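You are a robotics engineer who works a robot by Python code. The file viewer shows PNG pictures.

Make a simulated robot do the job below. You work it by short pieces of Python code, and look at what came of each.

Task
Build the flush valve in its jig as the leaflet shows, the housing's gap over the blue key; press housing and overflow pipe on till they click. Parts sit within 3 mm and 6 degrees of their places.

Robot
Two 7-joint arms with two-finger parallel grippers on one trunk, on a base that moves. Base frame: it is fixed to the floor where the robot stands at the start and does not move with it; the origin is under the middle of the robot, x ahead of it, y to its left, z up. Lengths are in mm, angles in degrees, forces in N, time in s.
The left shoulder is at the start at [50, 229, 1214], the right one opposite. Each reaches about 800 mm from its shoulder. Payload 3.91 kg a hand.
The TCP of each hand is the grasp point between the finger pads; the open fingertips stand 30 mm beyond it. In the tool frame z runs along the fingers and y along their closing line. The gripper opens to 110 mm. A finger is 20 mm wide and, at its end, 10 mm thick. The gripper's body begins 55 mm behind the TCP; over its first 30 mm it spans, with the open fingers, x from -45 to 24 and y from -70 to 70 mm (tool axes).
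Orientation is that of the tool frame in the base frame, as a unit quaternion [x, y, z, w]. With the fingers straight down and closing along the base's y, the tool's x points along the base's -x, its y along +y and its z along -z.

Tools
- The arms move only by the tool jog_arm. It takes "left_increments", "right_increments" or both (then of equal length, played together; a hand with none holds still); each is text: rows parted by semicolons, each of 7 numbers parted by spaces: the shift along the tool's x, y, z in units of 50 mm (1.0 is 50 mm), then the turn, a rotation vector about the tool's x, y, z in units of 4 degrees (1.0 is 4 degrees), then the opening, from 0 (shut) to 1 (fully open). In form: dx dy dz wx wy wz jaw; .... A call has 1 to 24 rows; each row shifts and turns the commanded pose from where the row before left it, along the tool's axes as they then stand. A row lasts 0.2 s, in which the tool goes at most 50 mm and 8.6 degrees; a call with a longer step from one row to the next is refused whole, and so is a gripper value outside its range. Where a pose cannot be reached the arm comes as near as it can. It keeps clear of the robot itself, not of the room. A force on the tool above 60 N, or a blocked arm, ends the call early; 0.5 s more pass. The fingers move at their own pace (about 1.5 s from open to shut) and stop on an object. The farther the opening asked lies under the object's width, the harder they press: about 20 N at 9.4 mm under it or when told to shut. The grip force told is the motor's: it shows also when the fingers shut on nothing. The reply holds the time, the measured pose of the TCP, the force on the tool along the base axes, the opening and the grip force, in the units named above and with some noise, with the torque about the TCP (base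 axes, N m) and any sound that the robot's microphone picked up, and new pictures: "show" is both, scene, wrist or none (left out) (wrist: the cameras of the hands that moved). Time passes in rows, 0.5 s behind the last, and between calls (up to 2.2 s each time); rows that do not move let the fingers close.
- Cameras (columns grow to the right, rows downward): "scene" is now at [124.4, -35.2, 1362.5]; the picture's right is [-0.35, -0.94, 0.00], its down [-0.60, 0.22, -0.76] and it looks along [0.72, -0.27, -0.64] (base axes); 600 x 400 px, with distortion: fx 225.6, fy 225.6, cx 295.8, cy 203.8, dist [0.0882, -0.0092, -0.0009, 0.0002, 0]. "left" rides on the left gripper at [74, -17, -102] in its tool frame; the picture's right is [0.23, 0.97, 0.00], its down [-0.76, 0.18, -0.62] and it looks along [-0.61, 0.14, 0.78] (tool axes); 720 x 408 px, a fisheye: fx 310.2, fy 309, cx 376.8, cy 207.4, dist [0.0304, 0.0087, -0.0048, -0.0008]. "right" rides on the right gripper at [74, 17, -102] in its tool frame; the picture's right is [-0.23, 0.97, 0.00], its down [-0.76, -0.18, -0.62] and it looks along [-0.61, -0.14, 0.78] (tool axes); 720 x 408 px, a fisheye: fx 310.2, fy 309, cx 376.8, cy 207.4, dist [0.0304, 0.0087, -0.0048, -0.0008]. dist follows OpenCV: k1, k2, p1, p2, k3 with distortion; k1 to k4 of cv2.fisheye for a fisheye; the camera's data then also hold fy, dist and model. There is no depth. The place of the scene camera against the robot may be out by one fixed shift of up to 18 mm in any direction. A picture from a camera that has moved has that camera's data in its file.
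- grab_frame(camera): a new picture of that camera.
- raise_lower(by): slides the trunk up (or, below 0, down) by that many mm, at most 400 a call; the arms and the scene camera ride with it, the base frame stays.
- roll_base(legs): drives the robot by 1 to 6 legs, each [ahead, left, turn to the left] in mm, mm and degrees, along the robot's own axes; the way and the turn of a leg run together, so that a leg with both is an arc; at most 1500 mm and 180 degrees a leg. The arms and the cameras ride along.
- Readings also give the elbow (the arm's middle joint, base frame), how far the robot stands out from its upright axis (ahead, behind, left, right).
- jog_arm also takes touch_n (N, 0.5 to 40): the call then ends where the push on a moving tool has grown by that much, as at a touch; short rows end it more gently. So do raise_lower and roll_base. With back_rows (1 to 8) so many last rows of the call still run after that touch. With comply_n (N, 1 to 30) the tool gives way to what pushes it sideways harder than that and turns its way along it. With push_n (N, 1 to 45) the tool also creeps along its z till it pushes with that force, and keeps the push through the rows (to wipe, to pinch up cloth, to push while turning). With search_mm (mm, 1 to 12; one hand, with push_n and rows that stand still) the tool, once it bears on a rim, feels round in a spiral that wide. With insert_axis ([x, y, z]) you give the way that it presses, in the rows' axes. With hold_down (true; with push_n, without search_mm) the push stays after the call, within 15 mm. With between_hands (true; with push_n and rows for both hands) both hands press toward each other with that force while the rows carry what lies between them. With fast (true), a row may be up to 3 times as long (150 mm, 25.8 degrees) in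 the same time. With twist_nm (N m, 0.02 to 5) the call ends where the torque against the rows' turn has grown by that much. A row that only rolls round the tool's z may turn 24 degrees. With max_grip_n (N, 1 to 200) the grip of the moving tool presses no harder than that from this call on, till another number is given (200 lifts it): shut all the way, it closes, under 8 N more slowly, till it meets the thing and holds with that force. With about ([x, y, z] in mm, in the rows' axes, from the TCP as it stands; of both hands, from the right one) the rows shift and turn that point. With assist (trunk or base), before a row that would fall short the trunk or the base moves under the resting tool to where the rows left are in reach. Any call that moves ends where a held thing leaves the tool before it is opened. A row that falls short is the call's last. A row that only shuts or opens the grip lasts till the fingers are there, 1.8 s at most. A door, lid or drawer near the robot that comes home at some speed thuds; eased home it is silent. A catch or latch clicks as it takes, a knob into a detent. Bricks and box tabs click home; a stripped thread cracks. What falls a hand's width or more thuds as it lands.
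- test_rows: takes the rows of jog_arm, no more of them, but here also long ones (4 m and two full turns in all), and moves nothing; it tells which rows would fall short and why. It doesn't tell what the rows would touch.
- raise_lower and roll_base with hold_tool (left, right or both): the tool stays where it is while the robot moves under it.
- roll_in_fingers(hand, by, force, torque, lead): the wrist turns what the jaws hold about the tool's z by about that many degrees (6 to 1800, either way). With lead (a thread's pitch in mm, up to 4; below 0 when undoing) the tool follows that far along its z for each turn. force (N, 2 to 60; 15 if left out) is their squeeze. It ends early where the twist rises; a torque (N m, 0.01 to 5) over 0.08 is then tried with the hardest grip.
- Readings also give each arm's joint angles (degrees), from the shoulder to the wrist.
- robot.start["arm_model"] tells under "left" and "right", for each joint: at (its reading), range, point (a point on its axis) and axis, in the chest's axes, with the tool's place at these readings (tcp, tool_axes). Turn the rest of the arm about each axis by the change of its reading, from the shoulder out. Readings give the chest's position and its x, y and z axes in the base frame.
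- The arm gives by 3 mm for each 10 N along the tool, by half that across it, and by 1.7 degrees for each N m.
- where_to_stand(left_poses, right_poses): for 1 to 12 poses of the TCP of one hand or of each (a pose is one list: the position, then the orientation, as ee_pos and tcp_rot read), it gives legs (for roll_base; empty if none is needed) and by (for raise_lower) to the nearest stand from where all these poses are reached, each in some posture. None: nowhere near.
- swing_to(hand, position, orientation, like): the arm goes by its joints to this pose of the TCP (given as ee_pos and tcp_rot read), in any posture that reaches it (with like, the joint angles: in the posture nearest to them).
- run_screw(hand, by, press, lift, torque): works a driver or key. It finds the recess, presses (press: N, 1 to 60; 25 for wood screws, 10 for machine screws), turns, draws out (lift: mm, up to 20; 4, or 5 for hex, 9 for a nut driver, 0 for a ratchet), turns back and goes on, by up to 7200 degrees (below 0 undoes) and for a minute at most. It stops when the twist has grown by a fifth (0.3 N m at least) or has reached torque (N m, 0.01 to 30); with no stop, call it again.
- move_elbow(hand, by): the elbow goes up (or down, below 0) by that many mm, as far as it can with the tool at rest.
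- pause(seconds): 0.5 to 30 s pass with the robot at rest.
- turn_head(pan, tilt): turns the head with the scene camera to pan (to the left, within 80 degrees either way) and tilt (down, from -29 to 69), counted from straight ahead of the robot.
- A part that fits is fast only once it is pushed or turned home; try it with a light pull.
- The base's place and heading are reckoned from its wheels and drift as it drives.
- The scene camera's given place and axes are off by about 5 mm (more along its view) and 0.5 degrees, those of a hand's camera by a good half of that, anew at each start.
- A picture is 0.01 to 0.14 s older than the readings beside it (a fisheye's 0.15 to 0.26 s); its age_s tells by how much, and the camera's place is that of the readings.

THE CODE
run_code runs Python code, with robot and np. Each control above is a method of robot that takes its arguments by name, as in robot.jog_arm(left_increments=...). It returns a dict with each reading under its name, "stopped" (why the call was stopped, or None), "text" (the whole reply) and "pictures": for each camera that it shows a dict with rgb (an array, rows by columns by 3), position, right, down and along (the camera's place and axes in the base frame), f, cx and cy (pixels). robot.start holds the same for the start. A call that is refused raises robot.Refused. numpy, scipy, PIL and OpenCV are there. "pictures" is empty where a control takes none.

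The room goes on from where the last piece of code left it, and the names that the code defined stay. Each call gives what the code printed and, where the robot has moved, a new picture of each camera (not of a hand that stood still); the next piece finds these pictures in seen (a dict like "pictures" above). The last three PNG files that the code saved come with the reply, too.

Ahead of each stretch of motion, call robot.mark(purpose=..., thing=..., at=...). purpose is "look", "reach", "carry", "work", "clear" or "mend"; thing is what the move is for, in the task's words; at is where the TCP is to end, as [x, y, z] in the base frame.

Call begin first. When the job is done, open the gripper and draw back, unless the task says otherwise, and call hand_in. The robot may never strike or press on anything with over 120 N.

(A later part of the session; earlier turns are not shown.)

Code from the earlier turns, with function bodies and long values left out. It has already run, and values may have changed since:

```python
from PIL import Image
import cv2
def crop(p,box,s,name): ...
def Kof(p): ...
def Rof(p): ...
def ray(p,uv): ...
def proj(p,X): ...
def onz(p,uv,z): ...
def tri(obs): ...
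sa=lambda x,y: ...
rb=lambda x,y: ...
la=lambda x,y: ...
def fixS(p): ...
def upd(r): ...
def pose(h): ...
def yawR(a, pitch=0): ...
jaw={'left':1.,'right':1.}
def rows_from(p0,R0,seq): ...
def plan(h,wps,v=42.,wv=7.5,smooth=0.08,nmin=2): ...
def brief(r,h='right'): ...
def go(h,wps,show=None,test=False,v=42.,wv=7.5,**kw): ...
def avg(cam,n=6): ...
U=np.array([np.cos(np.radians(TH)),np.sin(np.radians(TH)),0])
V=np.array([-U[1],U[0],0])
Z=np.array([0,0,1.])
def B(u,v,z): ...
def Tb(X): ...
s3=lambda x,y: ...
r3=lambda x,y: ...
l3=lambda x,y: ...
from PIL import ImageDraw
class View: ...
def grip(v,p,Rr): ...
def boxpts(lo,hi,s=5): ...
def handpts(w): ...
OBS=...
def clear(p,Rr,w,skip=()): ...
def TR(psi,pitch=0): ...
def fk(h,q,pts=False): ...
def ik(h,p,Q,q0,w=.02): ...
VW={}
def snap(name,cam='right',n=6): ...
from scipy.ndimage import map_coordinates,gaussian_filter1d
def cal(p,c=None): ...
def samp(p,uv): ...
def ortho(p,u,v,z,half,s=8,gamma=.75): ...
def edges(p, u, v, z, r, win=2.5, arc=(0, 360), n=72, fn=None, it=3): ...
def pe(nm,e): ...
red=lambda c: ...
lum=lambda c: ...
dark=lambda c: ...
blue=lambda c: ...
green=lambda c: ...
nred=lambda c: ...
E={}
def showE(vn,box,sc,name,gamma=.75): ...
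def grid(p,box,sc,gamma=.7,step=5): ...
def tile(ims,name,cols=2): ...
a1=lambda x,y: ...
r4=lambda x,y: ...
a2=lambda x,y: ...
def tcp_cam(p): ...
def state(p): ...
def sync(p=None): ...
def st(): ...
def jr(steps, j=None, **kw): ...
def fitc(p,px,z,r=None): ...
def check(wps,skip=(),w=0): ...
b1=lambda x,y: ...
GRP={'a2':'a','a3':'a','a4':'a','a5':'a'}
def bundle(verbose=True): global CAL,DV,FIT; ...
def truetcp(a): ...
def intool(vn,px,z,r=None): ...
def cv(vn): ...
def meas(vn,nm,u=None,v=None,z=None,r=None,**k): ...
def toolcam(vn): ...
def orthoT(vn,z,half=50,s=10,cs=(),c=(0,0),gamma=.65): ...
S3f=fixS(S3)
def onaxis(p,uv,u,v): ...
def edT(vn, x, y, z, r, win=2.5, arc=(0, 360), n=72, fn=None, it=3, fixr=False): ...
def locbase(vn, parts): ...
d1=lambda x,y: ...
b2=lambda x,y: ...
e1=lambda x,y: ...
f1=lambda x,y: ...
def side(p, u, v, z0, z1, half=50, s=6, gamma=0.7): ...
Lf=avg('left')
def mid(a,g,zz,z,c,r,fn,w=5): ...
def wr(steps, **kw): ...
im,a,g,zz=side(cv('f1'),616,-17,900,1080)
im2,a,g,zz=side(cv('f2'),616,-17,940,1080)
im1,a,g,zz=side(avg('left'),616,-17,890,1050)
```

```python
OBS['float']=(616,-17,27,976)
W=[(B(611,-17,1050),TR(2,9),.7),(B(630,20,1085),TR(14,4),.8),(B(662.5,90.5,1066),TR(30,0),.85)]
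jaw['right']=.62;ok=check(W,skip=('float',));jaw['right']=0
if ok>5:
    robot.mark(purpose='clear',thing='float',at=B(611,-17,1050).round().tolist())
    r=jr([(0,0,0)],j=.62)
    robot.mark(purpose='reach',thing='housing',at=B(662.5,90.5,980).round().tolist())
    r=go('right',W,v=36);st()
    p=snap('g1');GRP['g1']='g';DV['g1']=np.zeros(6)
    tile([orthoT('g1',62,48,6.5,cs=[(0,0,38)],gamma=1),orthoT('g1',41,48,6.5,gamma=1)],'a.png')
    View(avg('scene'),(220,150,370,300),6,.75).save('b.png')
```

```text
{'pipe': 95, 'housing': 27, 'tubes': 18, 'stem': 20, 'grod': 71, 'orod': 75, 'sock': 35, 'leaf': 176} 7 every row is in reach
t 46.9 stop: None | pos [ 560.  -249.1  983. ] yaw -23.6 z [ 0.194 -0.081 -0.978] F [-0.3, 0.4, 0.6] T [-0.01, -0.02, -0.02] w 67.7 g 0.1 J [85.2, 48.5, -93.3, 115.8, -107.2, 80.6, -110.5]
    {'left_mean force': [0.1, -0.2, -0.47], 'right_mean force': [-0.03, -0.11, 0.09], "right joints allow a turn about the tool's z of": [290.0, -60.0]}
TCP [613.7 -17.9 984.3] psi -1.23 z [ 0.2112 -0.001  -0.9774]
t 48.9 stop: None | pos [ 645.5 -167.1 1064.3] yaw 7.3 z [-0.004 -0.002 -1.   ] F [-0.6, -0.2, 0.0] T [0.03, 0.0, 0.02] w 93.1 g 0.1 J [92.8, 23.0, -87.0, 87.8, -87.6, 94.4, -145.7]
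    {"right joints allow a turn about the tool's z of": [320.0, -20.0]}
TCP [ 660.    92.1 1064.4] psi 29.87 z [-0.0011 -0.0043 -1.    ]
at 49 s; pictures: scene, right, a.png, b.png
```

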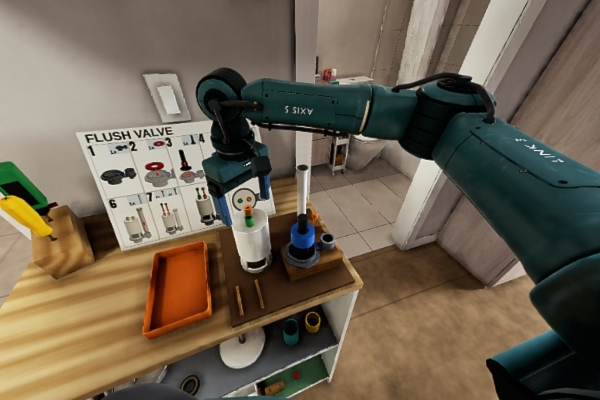

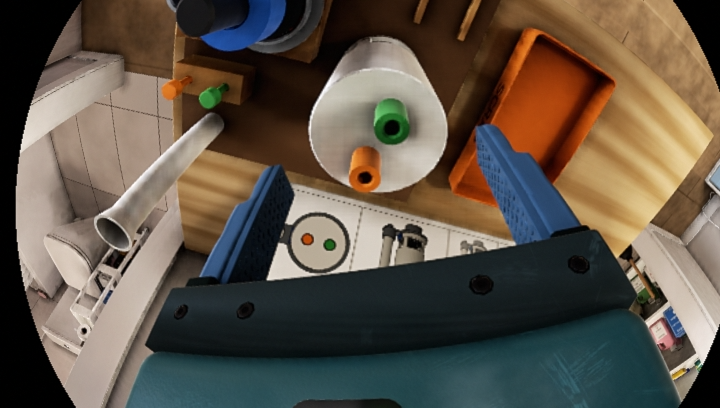

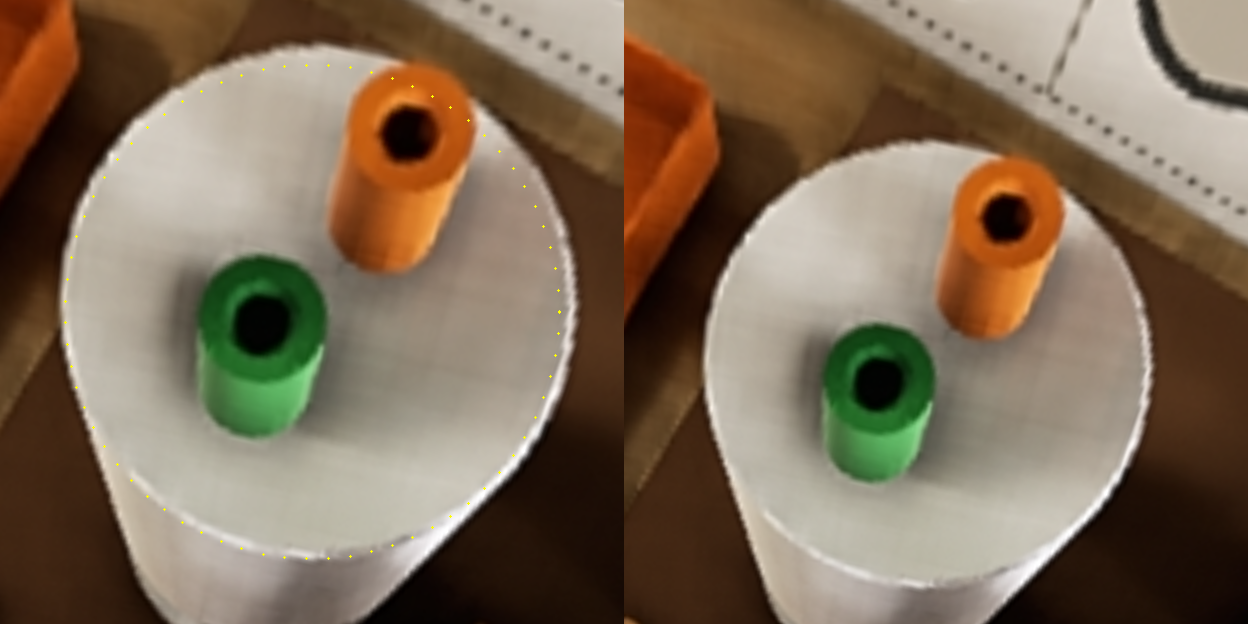

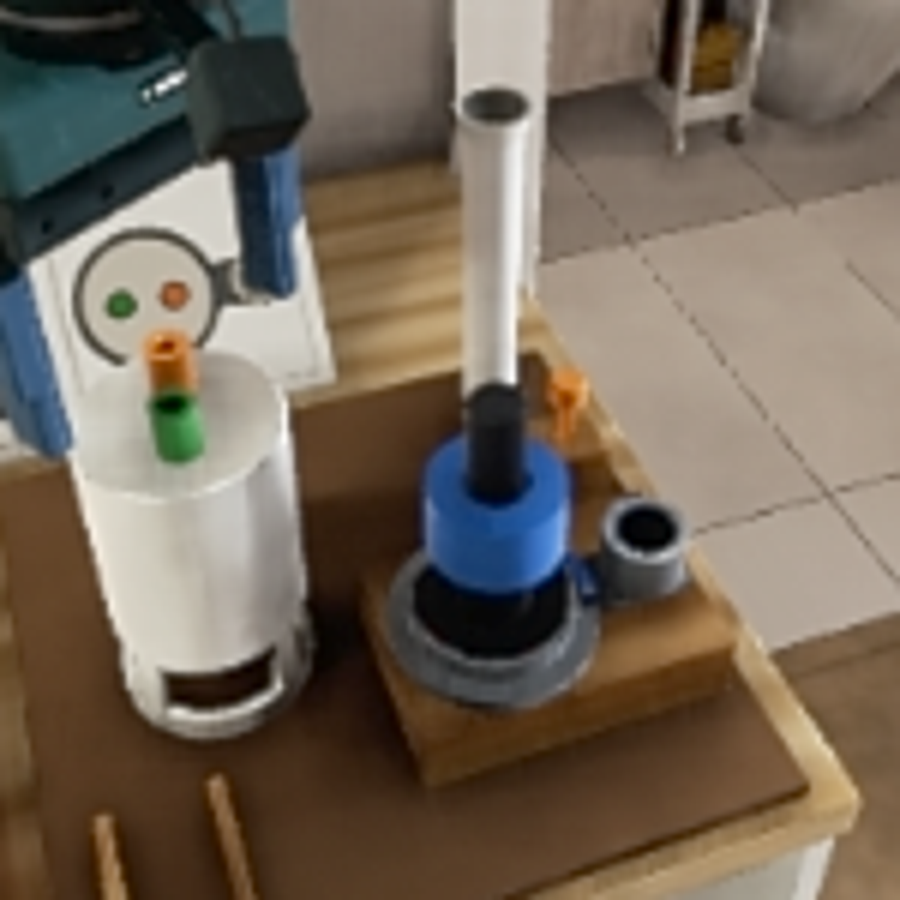

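```python
org=lambda c:c[:,0]-c[:,2]
meas('g1','gtube',fn=green,arc=(-70,110),win=3.5)
meas('g1','otube',fn=org,arc=(-70,110),win=3.5)
meas('g1','htop',662,91,1004,38.5,fn=lum,arc=(-100,130),win=3)
bundle()
p,A=truetcp('g1');hc=(FIT['gtube']+FIT['otube'])/2;d=FIT['otube']-FIT['gtube']
print('centre',hc,'dir',np.degrees(np.arctan2(d[1],d[0])),np.hypot(d[0],d[1]))
print('top in tool',A.inv().apply(B(hc[0],hc[1],FIT['htop'][2])-p),'bottom',A.inv().apply(B(hc[0],hc[1],858)-p))
d=np.array([E[('g1','otube')][k]-E[('g1','gtube')][k] for k in 'uv']);print(np.degrees(np.arctan2(d[1],d[0])))
tile([ortho(cv('a4'),690,86,858,35,8),ortho(cv('a4'),690,86,870,35,8),ortho(cv('b3'),616,-50,908,35,8),ortho(cv('b3'),616,-50,897,35,8)],'a.png')
```

```text
g1 gtube u 645.92 v 94.04 r 8.46 z 1025.0 n 72 rms 0.06
g1 otube u 677.87 v 89.61 r 8.32 z 1025.0 n 72 rms 0.10
g1 htop u 660.69 v 91.41 r 39.24 z 1004.0 n 69 rms 0.16
cost 95.6 CAL [-0.36 -0.67  4.1   0.18 -0.06 -0.68  9.61 29.55  0.32] [0.49 0.54 0.86 0.17 0.17 0.1  0.13 0.49 0.26] cam in tool [ 71.8   16.19 -98.38]
flange [616.05 -16.81 893.01  44.52] [1.07 0.85 1.62 0.23]
float_i [581.32  71.59 889.11  12.11] [1.04 1.   1.66 0.1 ]
float_o [581.28  71.68 891.07  26.91] [1.04 0.99 1.57 0.13]
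gtube [ 646.63   92.92 1025.06    8.36] [1.16 0.98 1.43 0.11]
hole [615.83 -16.7  896.89  19.73] [1.07 0.86 1.61 0.16]
htop [ 662.19   90.62 1002.13   39.55] [1.27 1.01 1.64 0.45]
otube [ 678.1    88.58 1025.21    8.4 ] [1.31 0.97 1.44 0.13]
rim_i [615.91 -16.82 904.93  30.94] [1.07 0.86 1.6  0.2 ]
seal_i [764.08   7.91 864.74  12.88] [1.56 1.05 1.83 0.09]
seal_o [764.06   7.97 864.64  29.94] [1.55 1.06 1.77 0.13]
sock_i [614.41 -84.49 919.64  13.07] [1.08 0.92 1.6  0.1 ]
sock_o [614.45 -84.4  921.05  18.01] [1.08 0.92 1.6  0.14]
bBL [661.1  27.4 890.1]
bFL [572.1  29.3 890.1]
blk [714.7 -31.6 892.5]
blk2 [ 684.5 -104.4  890.6]
leaf [819.8  -9.8 850.8]
matBR [ 796.8 -118.7  856.1]
a1 true tcp [ 616.9  -24.6 1089.3] minus told [ 0.3  0.8 -1.7] z [-0.0038 -0.0011] told [ 0.0009 -0.0006]
a2 true tcp [767.   16.2 947.7] minus told [-0.7  0.2 -0.9] z [-0.0051 -0.0041] told [-0.0021 -0.003 ]
a3 true tcp [764.1  11.3 902.5] minus told [ 0.1  1.  -1.4] z [-0.0014  0.0032] told [0.0013 0.0037]
a4 true tcp [763.9  10.5 889.9] minus told [-0.4 -0.2 -2. ] z [-0.0025  0.0038] told [0.0006 0.0052]
b1 true tcp [617.5 -16.5 963.4] minus told [2.4 0.3 3.1] z [ 0.0049 -0.0026] told [ 0.0026 -0.0054]
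b2 true tcp [615.2 -16.6 940.2] minus told [ 0.9 -0.4  1.7] z [ 0.0011 -0.0002] told [-0.0003 -0.0011]
b3 true tcp [616.1 -15.9 940.7] minus told [ 1.6 -0.1  2.3] z [0.0026 0.0004] told [ 0.0008 -0.0014]
c1 true tcp [ 757.5  126.1 1016.2] minus told [-0.6  0.8 -0.8] z [-0.0003 -0.0015] told [ 0.0006 -0.0027]
d1 true tcp [ 613.2  -18.6 1026.7] minus told [0.2 0.8 1.1] z [ 0.0038 -0.0013] told [0.0031 0.0005]
e1 true tcp [568.4  70.6 939.6] minus told [-1.4 -3.5  3. ] z [ 0.2022 -0.0015] told [ 0.2017 -0.0004]
f1 true tcp [ 608.4  -15.3 1082.2] minus told [-1.5  1.7 -0.9] z [ 0.2056 -0.0002] told [ 0.2112 -0.0011]
g1 true tcp [ 661.    91.2 1063.6] minus told [ 1.  -0.9 -0.8] z [-0.0003 -0.0043] told [-0.0011 -0.0043]
r3 true tcp [ 475.9 -118.5 1169.3] minus told [-0.2 -0.3 -1.5] z [ 0.0028 -0.0014] told [0.0003 0.0008]
centre [ 662.36877548   90.74851909 1025.13340039    8.38107541] dir -7.851226675737037 31.76958494663331
top in tool [-1.0976184  -0.85832185 61.48822366] bottom [ -1.44423439  -0.34672083 205.62083145]
-7.899072913027391
at 49 s; pictures: a.png
```

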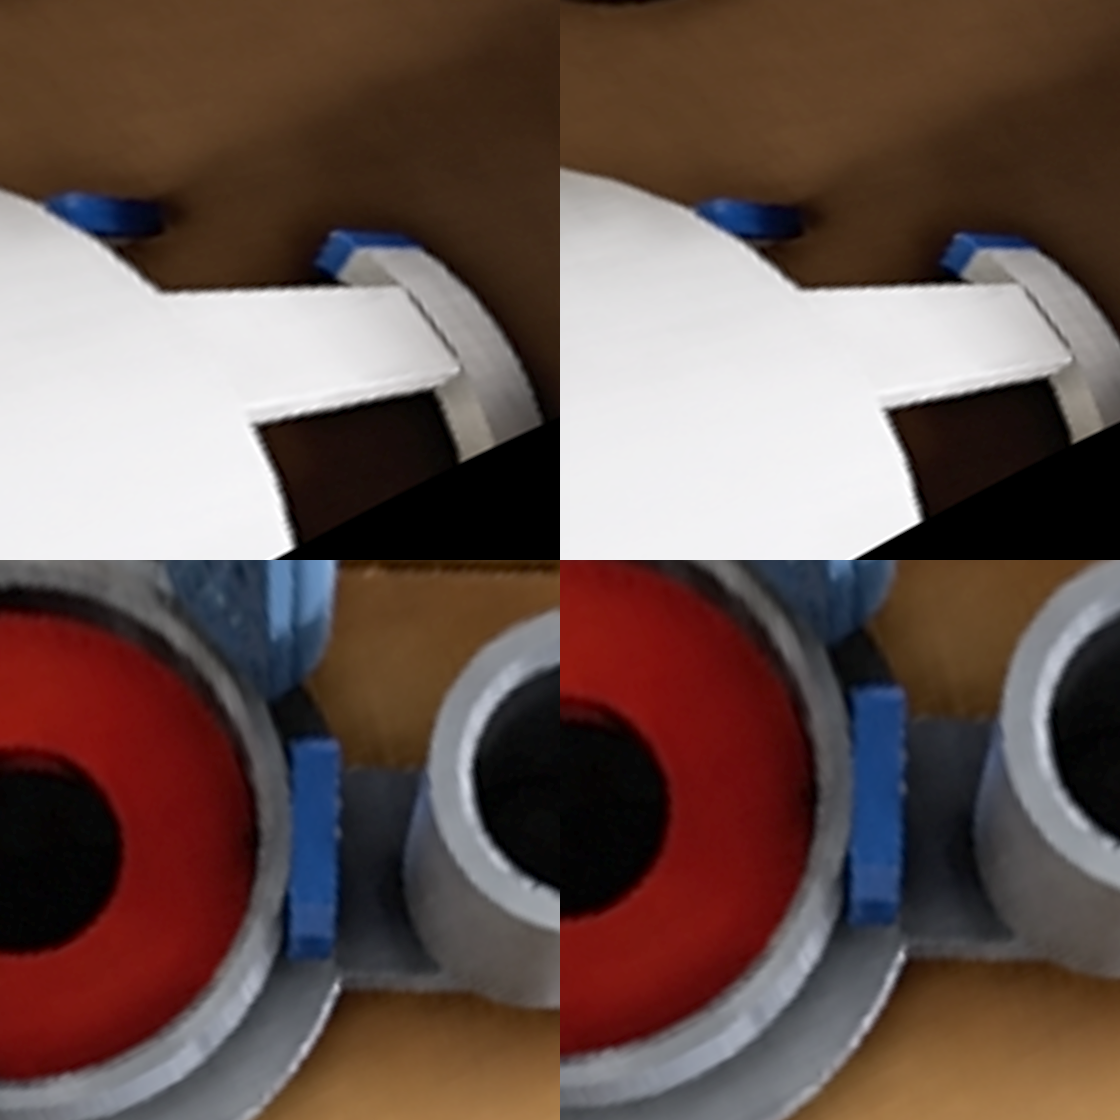

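```python
r=jr([(-.5,-.3,12),(-.5,-.3,24),(-.2,0,24),(0,0,17),(0,0,7)])
snap('g2');GRP['g2']='g'
tile([orthoT('g2',-22.5,55,5.5,cs=[(0,0,39)],gamma=1),orthoT('g2',120,55,5.5,cs=[(0,0,41)],gamma=.8)],'a.png')
```

```text
t 50.3 stop: None | pos [ 648.9 -167.8  982.1] yaw 7.3 z [-0.004 -0.002 -1.   ] F [0.3, 0.5, 0.5] T [-0.04, -0.04, -0.03] w 93.1 g 0.1 J [85.2, 22.6, -91.4, 86.7, -94.3, 86.8, -146.3]
    {"right joints allow a turn about the tool's z of": [320.0, -20.0]}
TCP [664.5  92.4 982.4] psi 29.76 z [-0.0006 -0.0053 -1.    ]
at 50 s; pictures: scene, right, a.png
```

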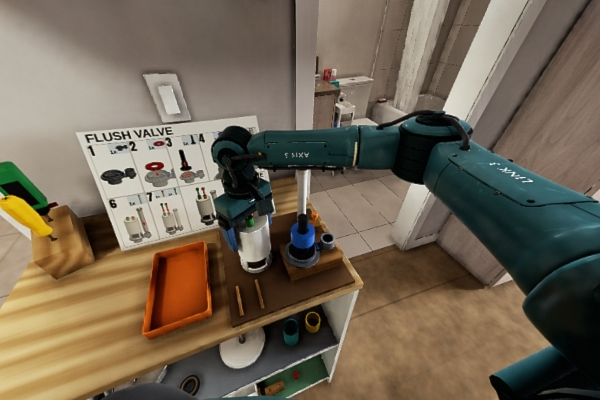

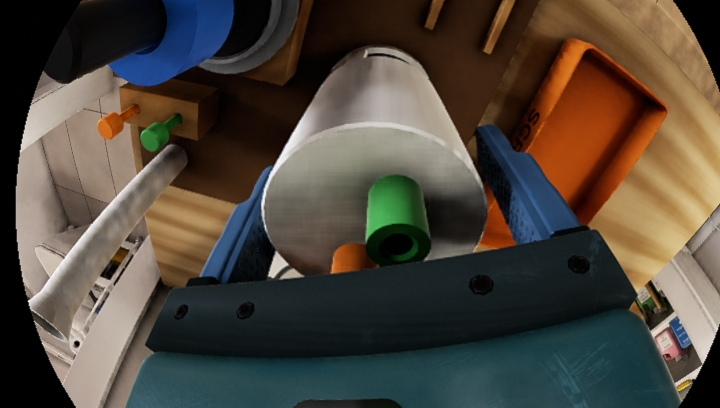

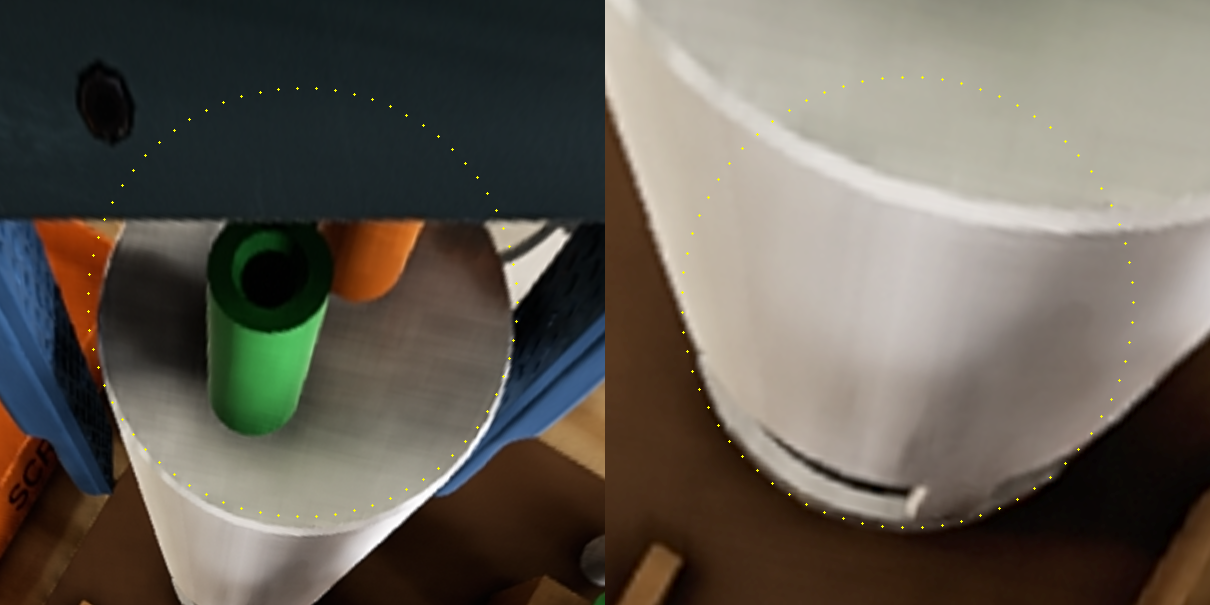

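```python
r=jr([(.6,-1,3,0,0,0,.85),(0,0,0,0,0,0,0)],max_grip_n=200)
snap('g3');GRP['g3']='g'
edT('g3',0,0,-22,39,arc=(-75,75),fn=lum,win=2)
edT('g3',0,0,120,41,arc=(-50,70),fn=lambda c:c[:,2],win=2.5)
tile([orthoT('g3',-22.5,55,5.5,cs=[(0,0,39)],gamma=1),orthoT('g3',120,55,5.5,cs=[(0,0,41)],gamma=.8)],'a.png')
W=[(B(663,92,1060),TR(25)),(B(662,90,1150),TR(0)),(B(640,40,1165),TR(-28)),(B(615.5,-17,1152),TR(-53.5))]
check(W,skip=('housing','tubes'),w=78)
```

```text
t 51.5 stop: None | pos [ 648.2 -168.8  978.1] yaw 7.3 z [-0.002 -0.002 -1.   ] F [-0.1, -0.2, 0.4] T [0.03, 0.0, -0.03] w 78.3 g 19.9 J [84.9, 22.7, -91.5, 86.9, -94.6, 86.4, -146.3]
    {"right joints allow a turn about the tool's z of": [320.0, -20.0]}
TCP [663.5  91.6 979.2] psi 29.89 z [-0.0011 -0.0042 -1.    ]
g3 tool circle x -0.55 y -0.47 z -22.0 r 40.53 n 59 rms 0.16
g3 tool circle x -4.23 y -1.00 z 120.0 r 43.13 n 55 rms 0.22
{'pipe': 105, 'stem': 63, 'grod': 91, 'orod': 129, 'sock': 130, 'float': 60, 'leaf': 148} 14 every row is in reach
at 52 s; pictures: scene, right, a.png
```

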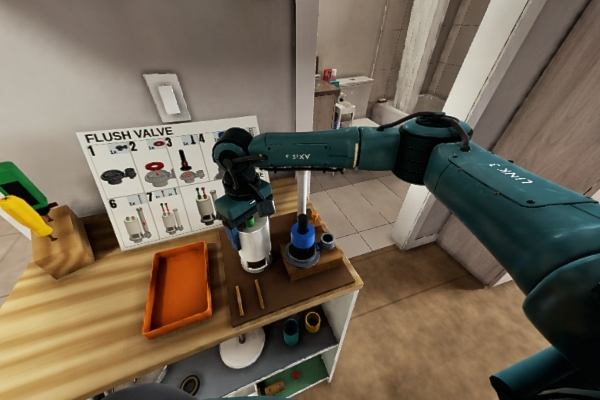

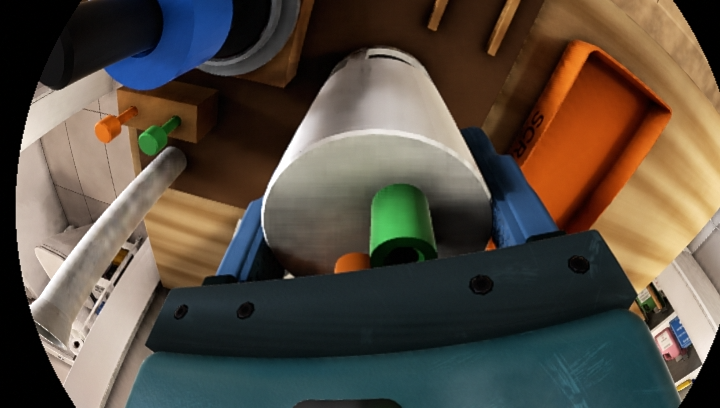

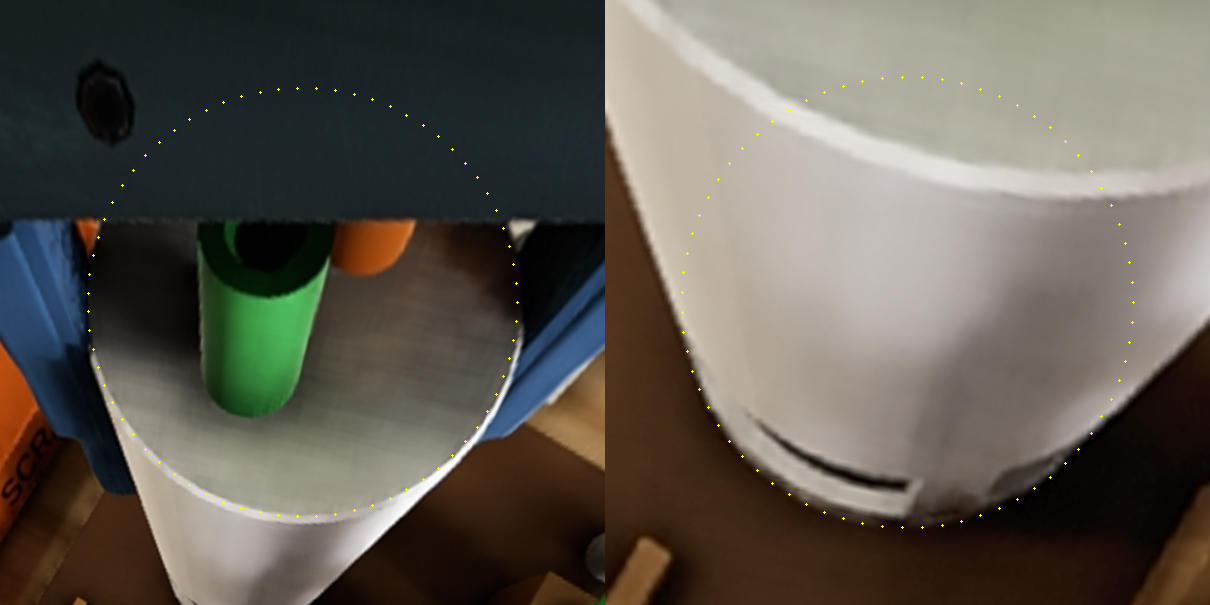

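```python
W=[(B(663,92,1060),TR(25)),(B(662,90,1150),TR(0)),(B(640,40,1168),TR(-25)),(B(615,-17,1158),TR(-48)),(B(615,-17.3,1108),TR(-53.5))]
if check(W,skip=('housing','tubes'),w=78)>5:
    robot.mark(purpose='carry',thing='housing',at=B(615,-17,1019).round().tolist())
    r=go('right',W,v=38);st()
    snap('h1');GRP['h1']='h';DV['h1']=np.zeros(6)
    View(VW['h1'],(260,0,500,160),5,.7).save('a.png')
    im1,a,g,zz=side(avg('left'),616,-17,890,1060,half=60,s=5)
    tile([im1,side(fixS(avg('scene')),616,-17,860,1060,half=60,s=5)[0]],'b.png')
```

```text
{'pipe': 105, 'stem': 63, 'grod': 91, 'orod': 129, 'sock': 130, 'float': 60, 'leaf': 148} 14 every row is in reach
t 54.9 stop: None | pos [ 561.8 -252.2 1106. ] yaw -75.6 z [-0.002  0.001 -1.   ] F [-0.8, -0.2, -0.4] T [0.0, 0.02, -0.01] w 78.3 g 20.0 J [99.1, 44.4, -86.9, 104.8, -81.2, 97.4, -66.4]
    {"right joints allow a turn about the tool's z of": [240.0, -100.0]}
TCP [ 614.4  -19.6 1107.4] psi -53.27 z [-0.0014 -0.0007 -1.    ]
right in table axes [-0.84 -0.55]
right in table axes [-0.39 -0.92]
at 55 s; pictures: scene, right, a.png, b.png
```

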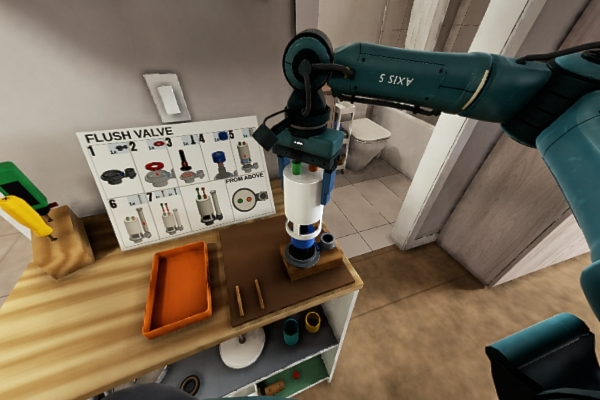

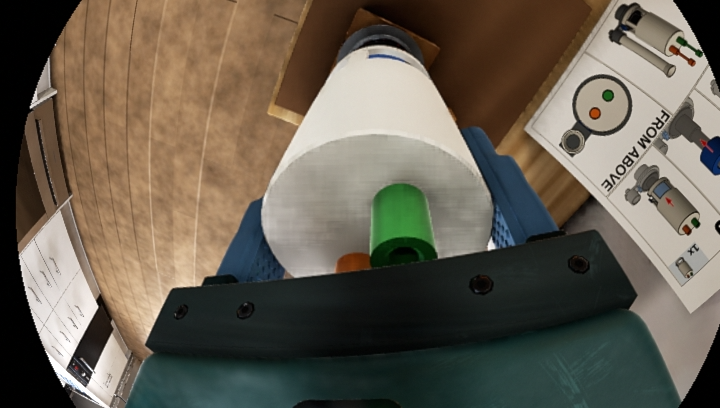

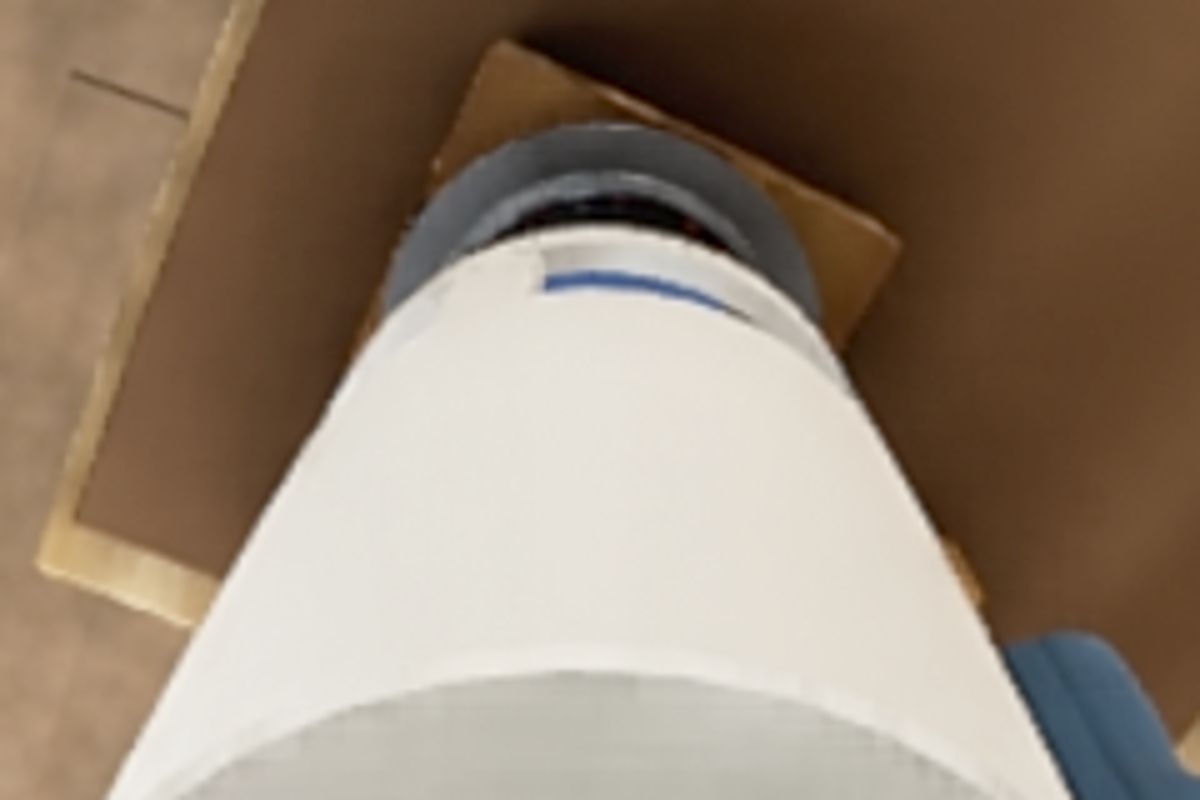

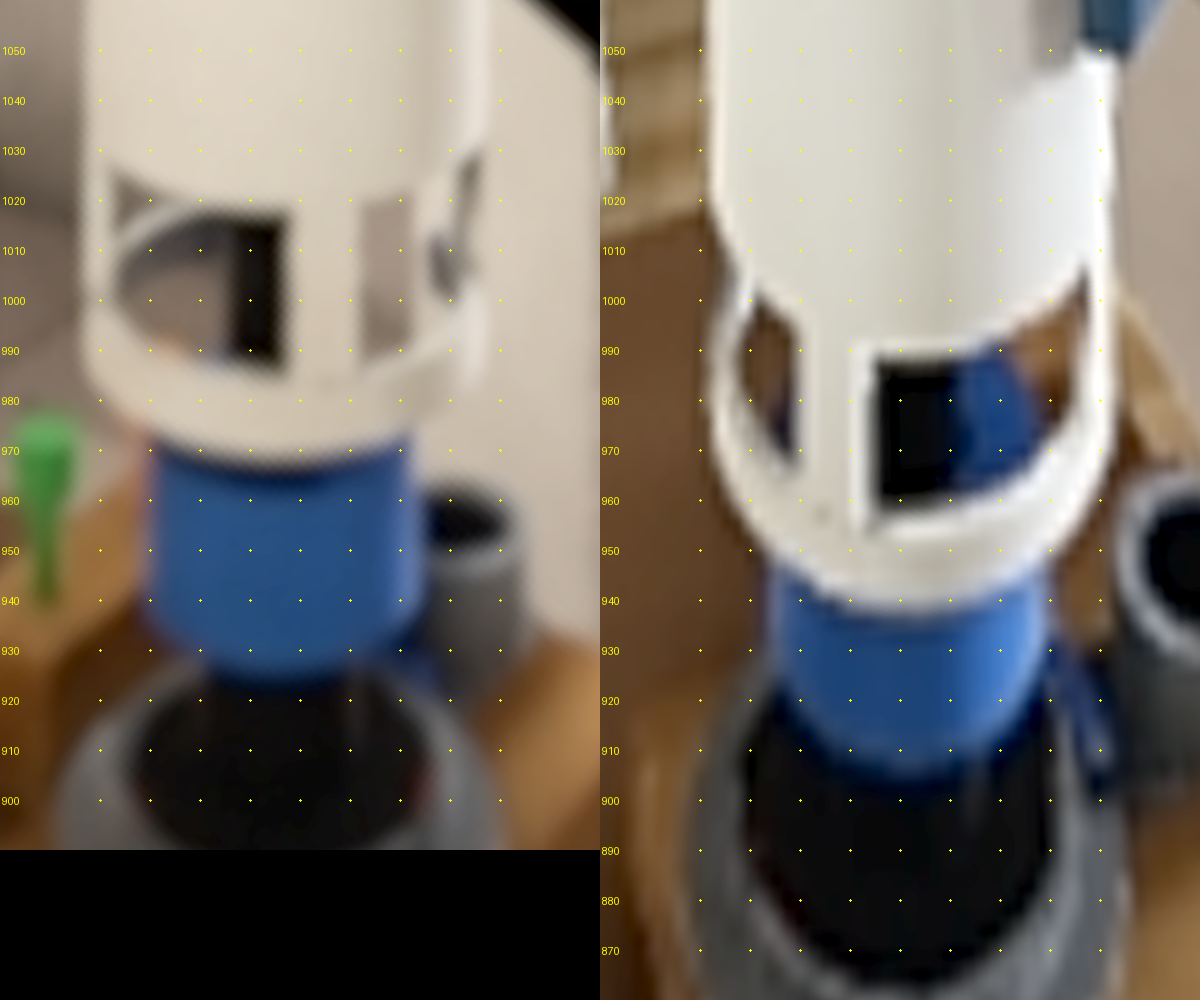

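```python
r=wr([(0,.7,-9),(0,.7,-17),(0,.2,-18),(0,0,-16),(0,0,-8)])
snap('h2');GRP['h2']='h';DV['h2']=np.zeros(6)
p,A=locbase('h2',[('flange',dict(fn=blue,win=2.5,arc=(70,160)))])
print('base in tool',A.inv().apply(B(616,-16.8,905)-p))
edT('h2',0,0,121,41,arc=(-45,70),fn=lum,win=2.5)
orthoT('h2',128,60,8,gamma=.8).save('a.png')
im1,a,g,zz=side(avg('left'),616,-17,860,1060,half=60,s=5)
for z in (925,980,1000): mid(a,g,zz,z,-4,40,lum,5)
im2,a,g,zz=side(fixS(avg('scene')),616,-17,830,1030,half=60,s=5)
for z in (915,960): mid(a,g,zz,z,1,40,lum,5)
tile([im1,im2],'b.png')
im,a,g,zz=side(Lf,616,-17,860,1060,half=60,s=5);mid(a,g,zz,897,-4,44,blue,5)
im,a,g,zz=side(S3f,616,-17,830,1030,half=60,s=5);mid(a,g,zz,890,1,44,blue,5)
```

```text
t 56.3 stop: None | pos [ 562.5 -250.9 1039.6] yaw -75.5 z [-0.002  0.001 -1.   ] F [-0.3, 0.4, -1.4] T [0.06, -0.01, 0.0] w 78.3 g 19.7 J [93.2, 44.9, -91.7, 106.5, -87.6, 89.9, -66.1]
    {"right joints allow a turn about the tool's z of": [240.0, -100.0]}
TCP [ 615.6  -18.8 1039.1] psi -53.08 z [-0.0023  0.0012 -1.    ]
shift [1.  1.  0.2] cost 4.5 [(68, 0.27)] true tcp [ 616.6  -17.8 1039.3] base in tool [  1.02  -0.68 129.34]
base in tool [  0.82906981   0.31397305 134.34171719]
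h2 tool circle x 0.49 y 0.18 z 121.0 r 40.11 n 72 rms 0.08
right in table axes [-0.84 -0.55]
z 925 left -45.3 right 36.7 mid -4.30
z 980 left -44.7 right 36.5 mid -4.10
z 1000 left -44.7 right 36.5 mid -4.10
right in table axes [-0.39 -0.92]
z 915 left -39.1 right 40.3 mid 0.60
z 960 left -39.9 right 41.1 mid 0.60
right in table axes [-0.84 -0.55]
z 897 left -48.7 right 40.3 mid -4.20
right in table axes [-0.39 -0.92]
z 890 left -43.1 right 46.5 mid 1.70
at 56 s; pictures: scene, right, a.png, b.png
```

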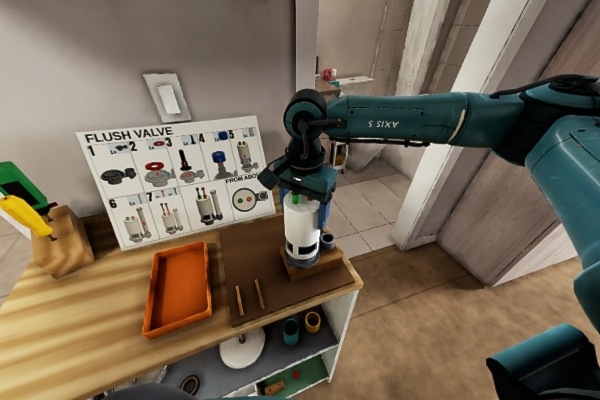

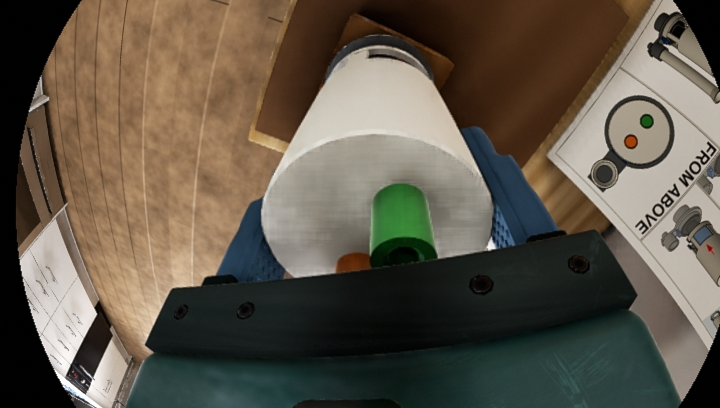

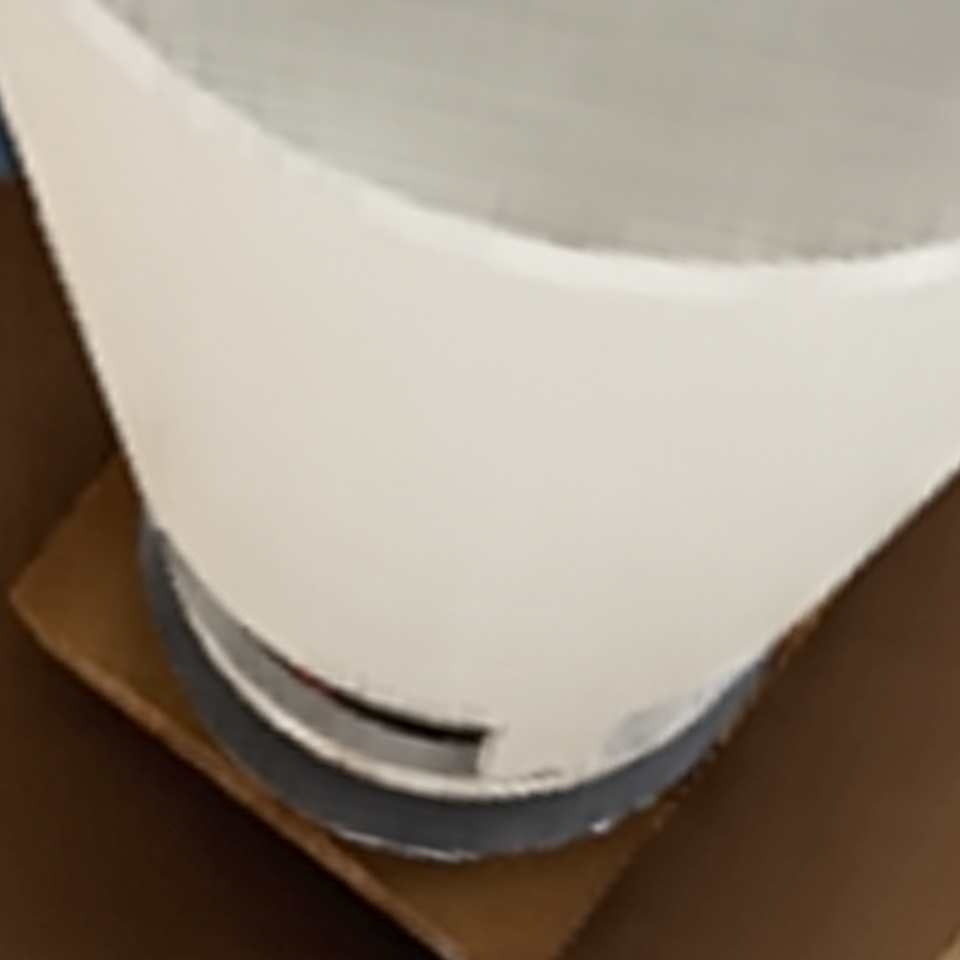

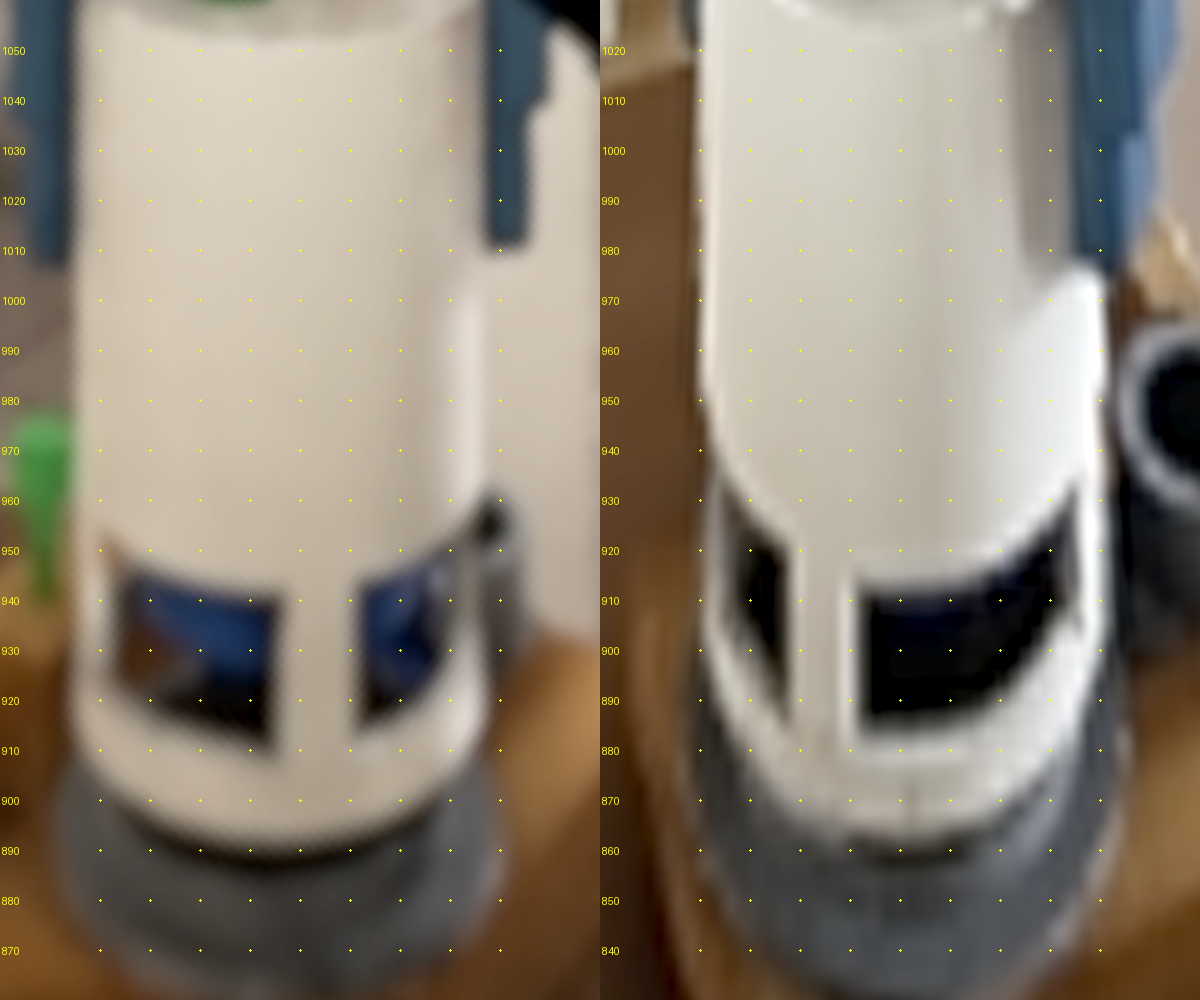

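```python
r=jr([(0,0,2,0,0,.2),(0,0,2,0,0,.2)]+[(0,0,1.5)]*15,touch_n=6)
snap('h3')
im1,a,g,zz=side(avg('left'),616,-17,860,1060,half=60,s=5)
im2,a,g,zz=side(fixS(avg('scene')),616,-17,830,1030,half=60,s=5)
tile([im1,im2],'b.png')
```

```text
t 60.3 stop: stopped in row 17 (right hand): the force on the tool changed by as much as was asked; the commanded pose now lies on the row's line, as far along as the tool got | pos [ 562.  -251.3 1015.6] yaw -76.0 z [-0.002  0.004 -1.   ] F [-0.5, -0.1, -0.8] T [0.01, 0.07, 0.0] w 78.3 g 20.2 J [90.8, 44.9, -92.7, 106.4, -89.9, 87.8, -65.6]
    {"right joints allow a turn about the tool's z of": [230.0, -100.0], 'heard': 'snap', 'stopped in row 17 (right hand)': "the force on the tool changed by as much as was asked; the commanded pose now lies on the row's line, as far along as the tool got"}
TCP [ 614.9  -18.  1017.8] psi -53.63 z [-0.0034  0.0015 -1.    ]
right in table axes [-0.84 -0.55]
right in table axes [-0.39 -0.92]
at 60 s; pictures: scene, right, b.png
```

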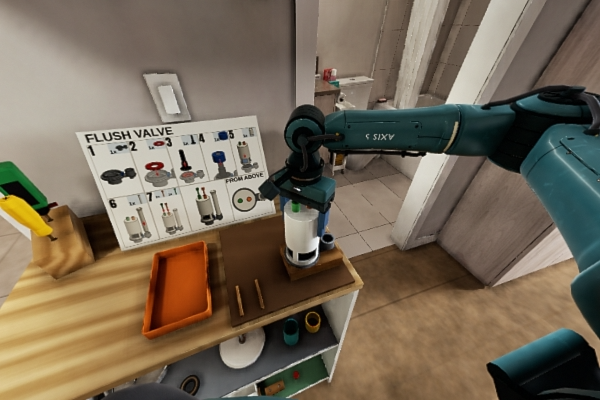

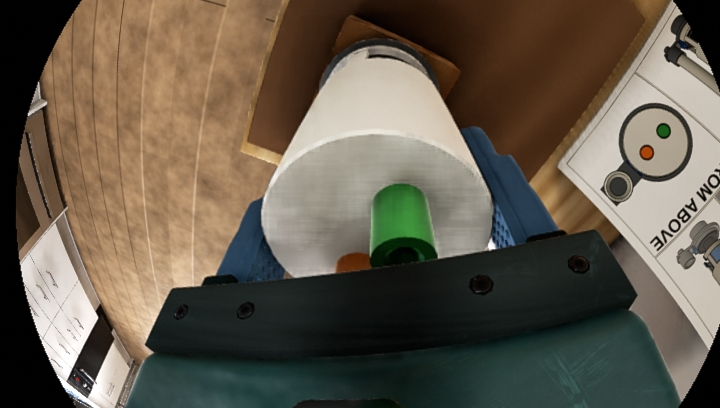

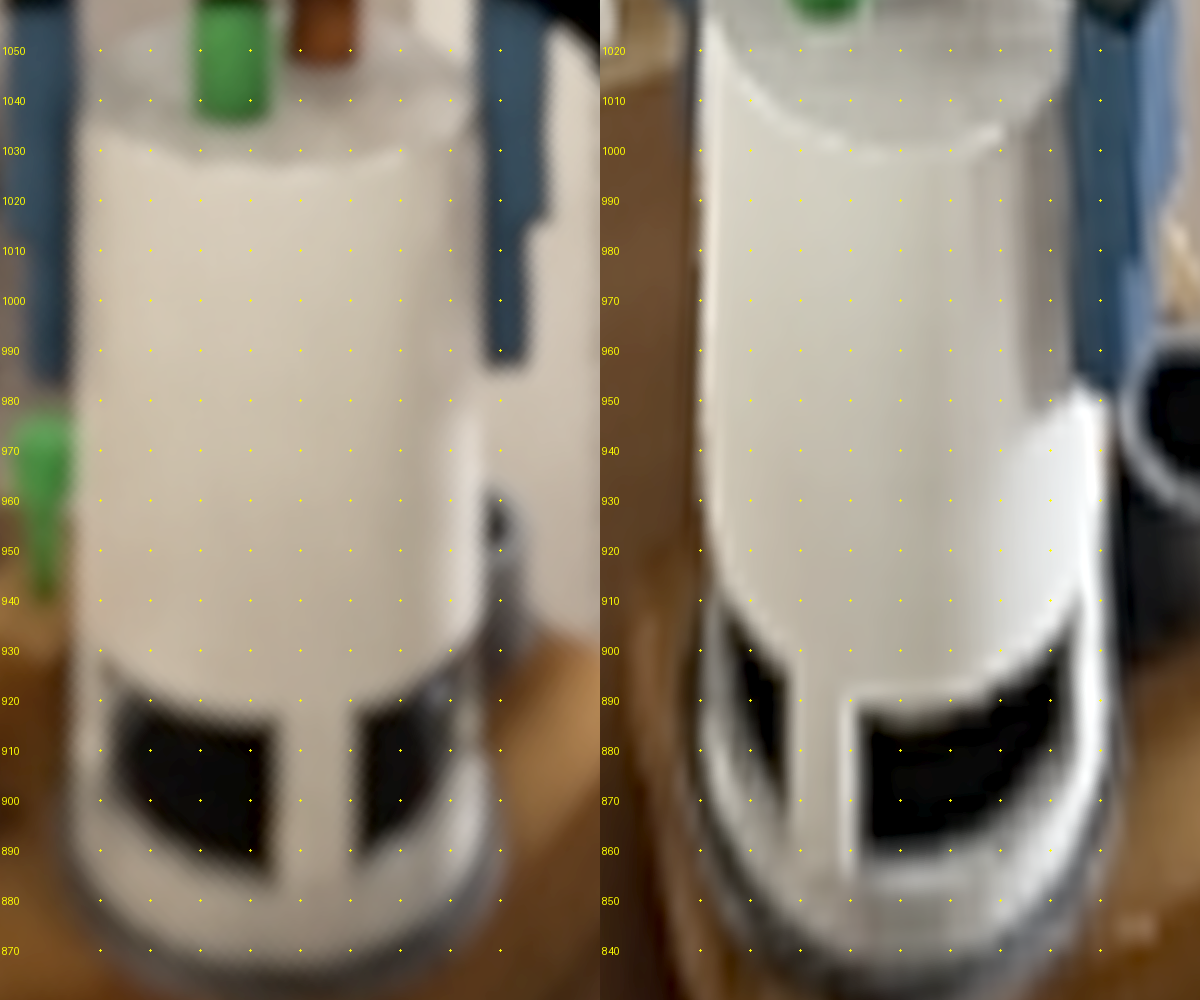

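```python
robot.mark(purpose='work',thing='housing',at=pose('right')[0].round().tolist())
r=jr([(0,0,1.5)]*6,touch_n=15)
L_a=avg('left');snap('h4')
r=jr([(0,0,-1)]*4+[(0,0,0)]*2,touch_n=4)
L_b=avg('left');snap('h5')
tile([side(L_a,616,-17,840,1000,half=70,s=4.5)[0],side(L_b,616,-17,840,1000,half=70,s=4.5)[0]],'b.png')
tile([View(VW[k],(300,0,470,110),4,.7).im for k in('h4','h5')],'a.png')
```

```text
t 62.3 stop: stopped in row 6 (right hand): the force on the tool changed by as much as was asked; the commanded pose now lies on the row's line, as far along as the tool got | pos [ 561.8 -251.2 1015.5] yaw -76.0 z [-0.     0.003 -1.   ] F [-0.2, -1.3, 1.2] T [0.06, -0.03, 0.0] w 78.3 g 20.0 J [90.7, 45.0, -92.6, 106.5, -90.0, 87.8, -65.6]
    {"right joints allow a turn about the tool's z of": [230.0, -100.0], 'stopped in row 6 (right hand)': "the force on the tool changed by as much as was asked; the commanded pose now lies on the row's line, as far along as the tool got"}
TCP [ 614.6  -17.9 1017.7] psi -53.64 z [-0.0018  0.0025 -1.    ]
t 63.7 stop: None | pos [ 563.  -250.4 1017.5] yaw -76.0 z [-0.002  0.001 -1.   ] F [-0.2, -0.9, -2.1] T [-0.07, 0.02, -0.02] w 78.3 g 19.6 J [90.9, 44.8, -92.5, 106.6, -89.9, 88.1, -65.4]
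    {'left_mean force': [-0.29, 0.11, 0.02], 'right_mean force': [-0.17, -0.79, -2.07], "right joints allow a turn about the tool's z of": [230.0, -100.0]}
TCP [ 615.   -17.8 1019.2] psi -53.66 z [-0.0031 -0.001  -1.    ]
right in table axes [-0.84 -0.55]
right in table axes [-0.84 -0.55]
at 64 s; pictures: scene, b.png, a.png
```

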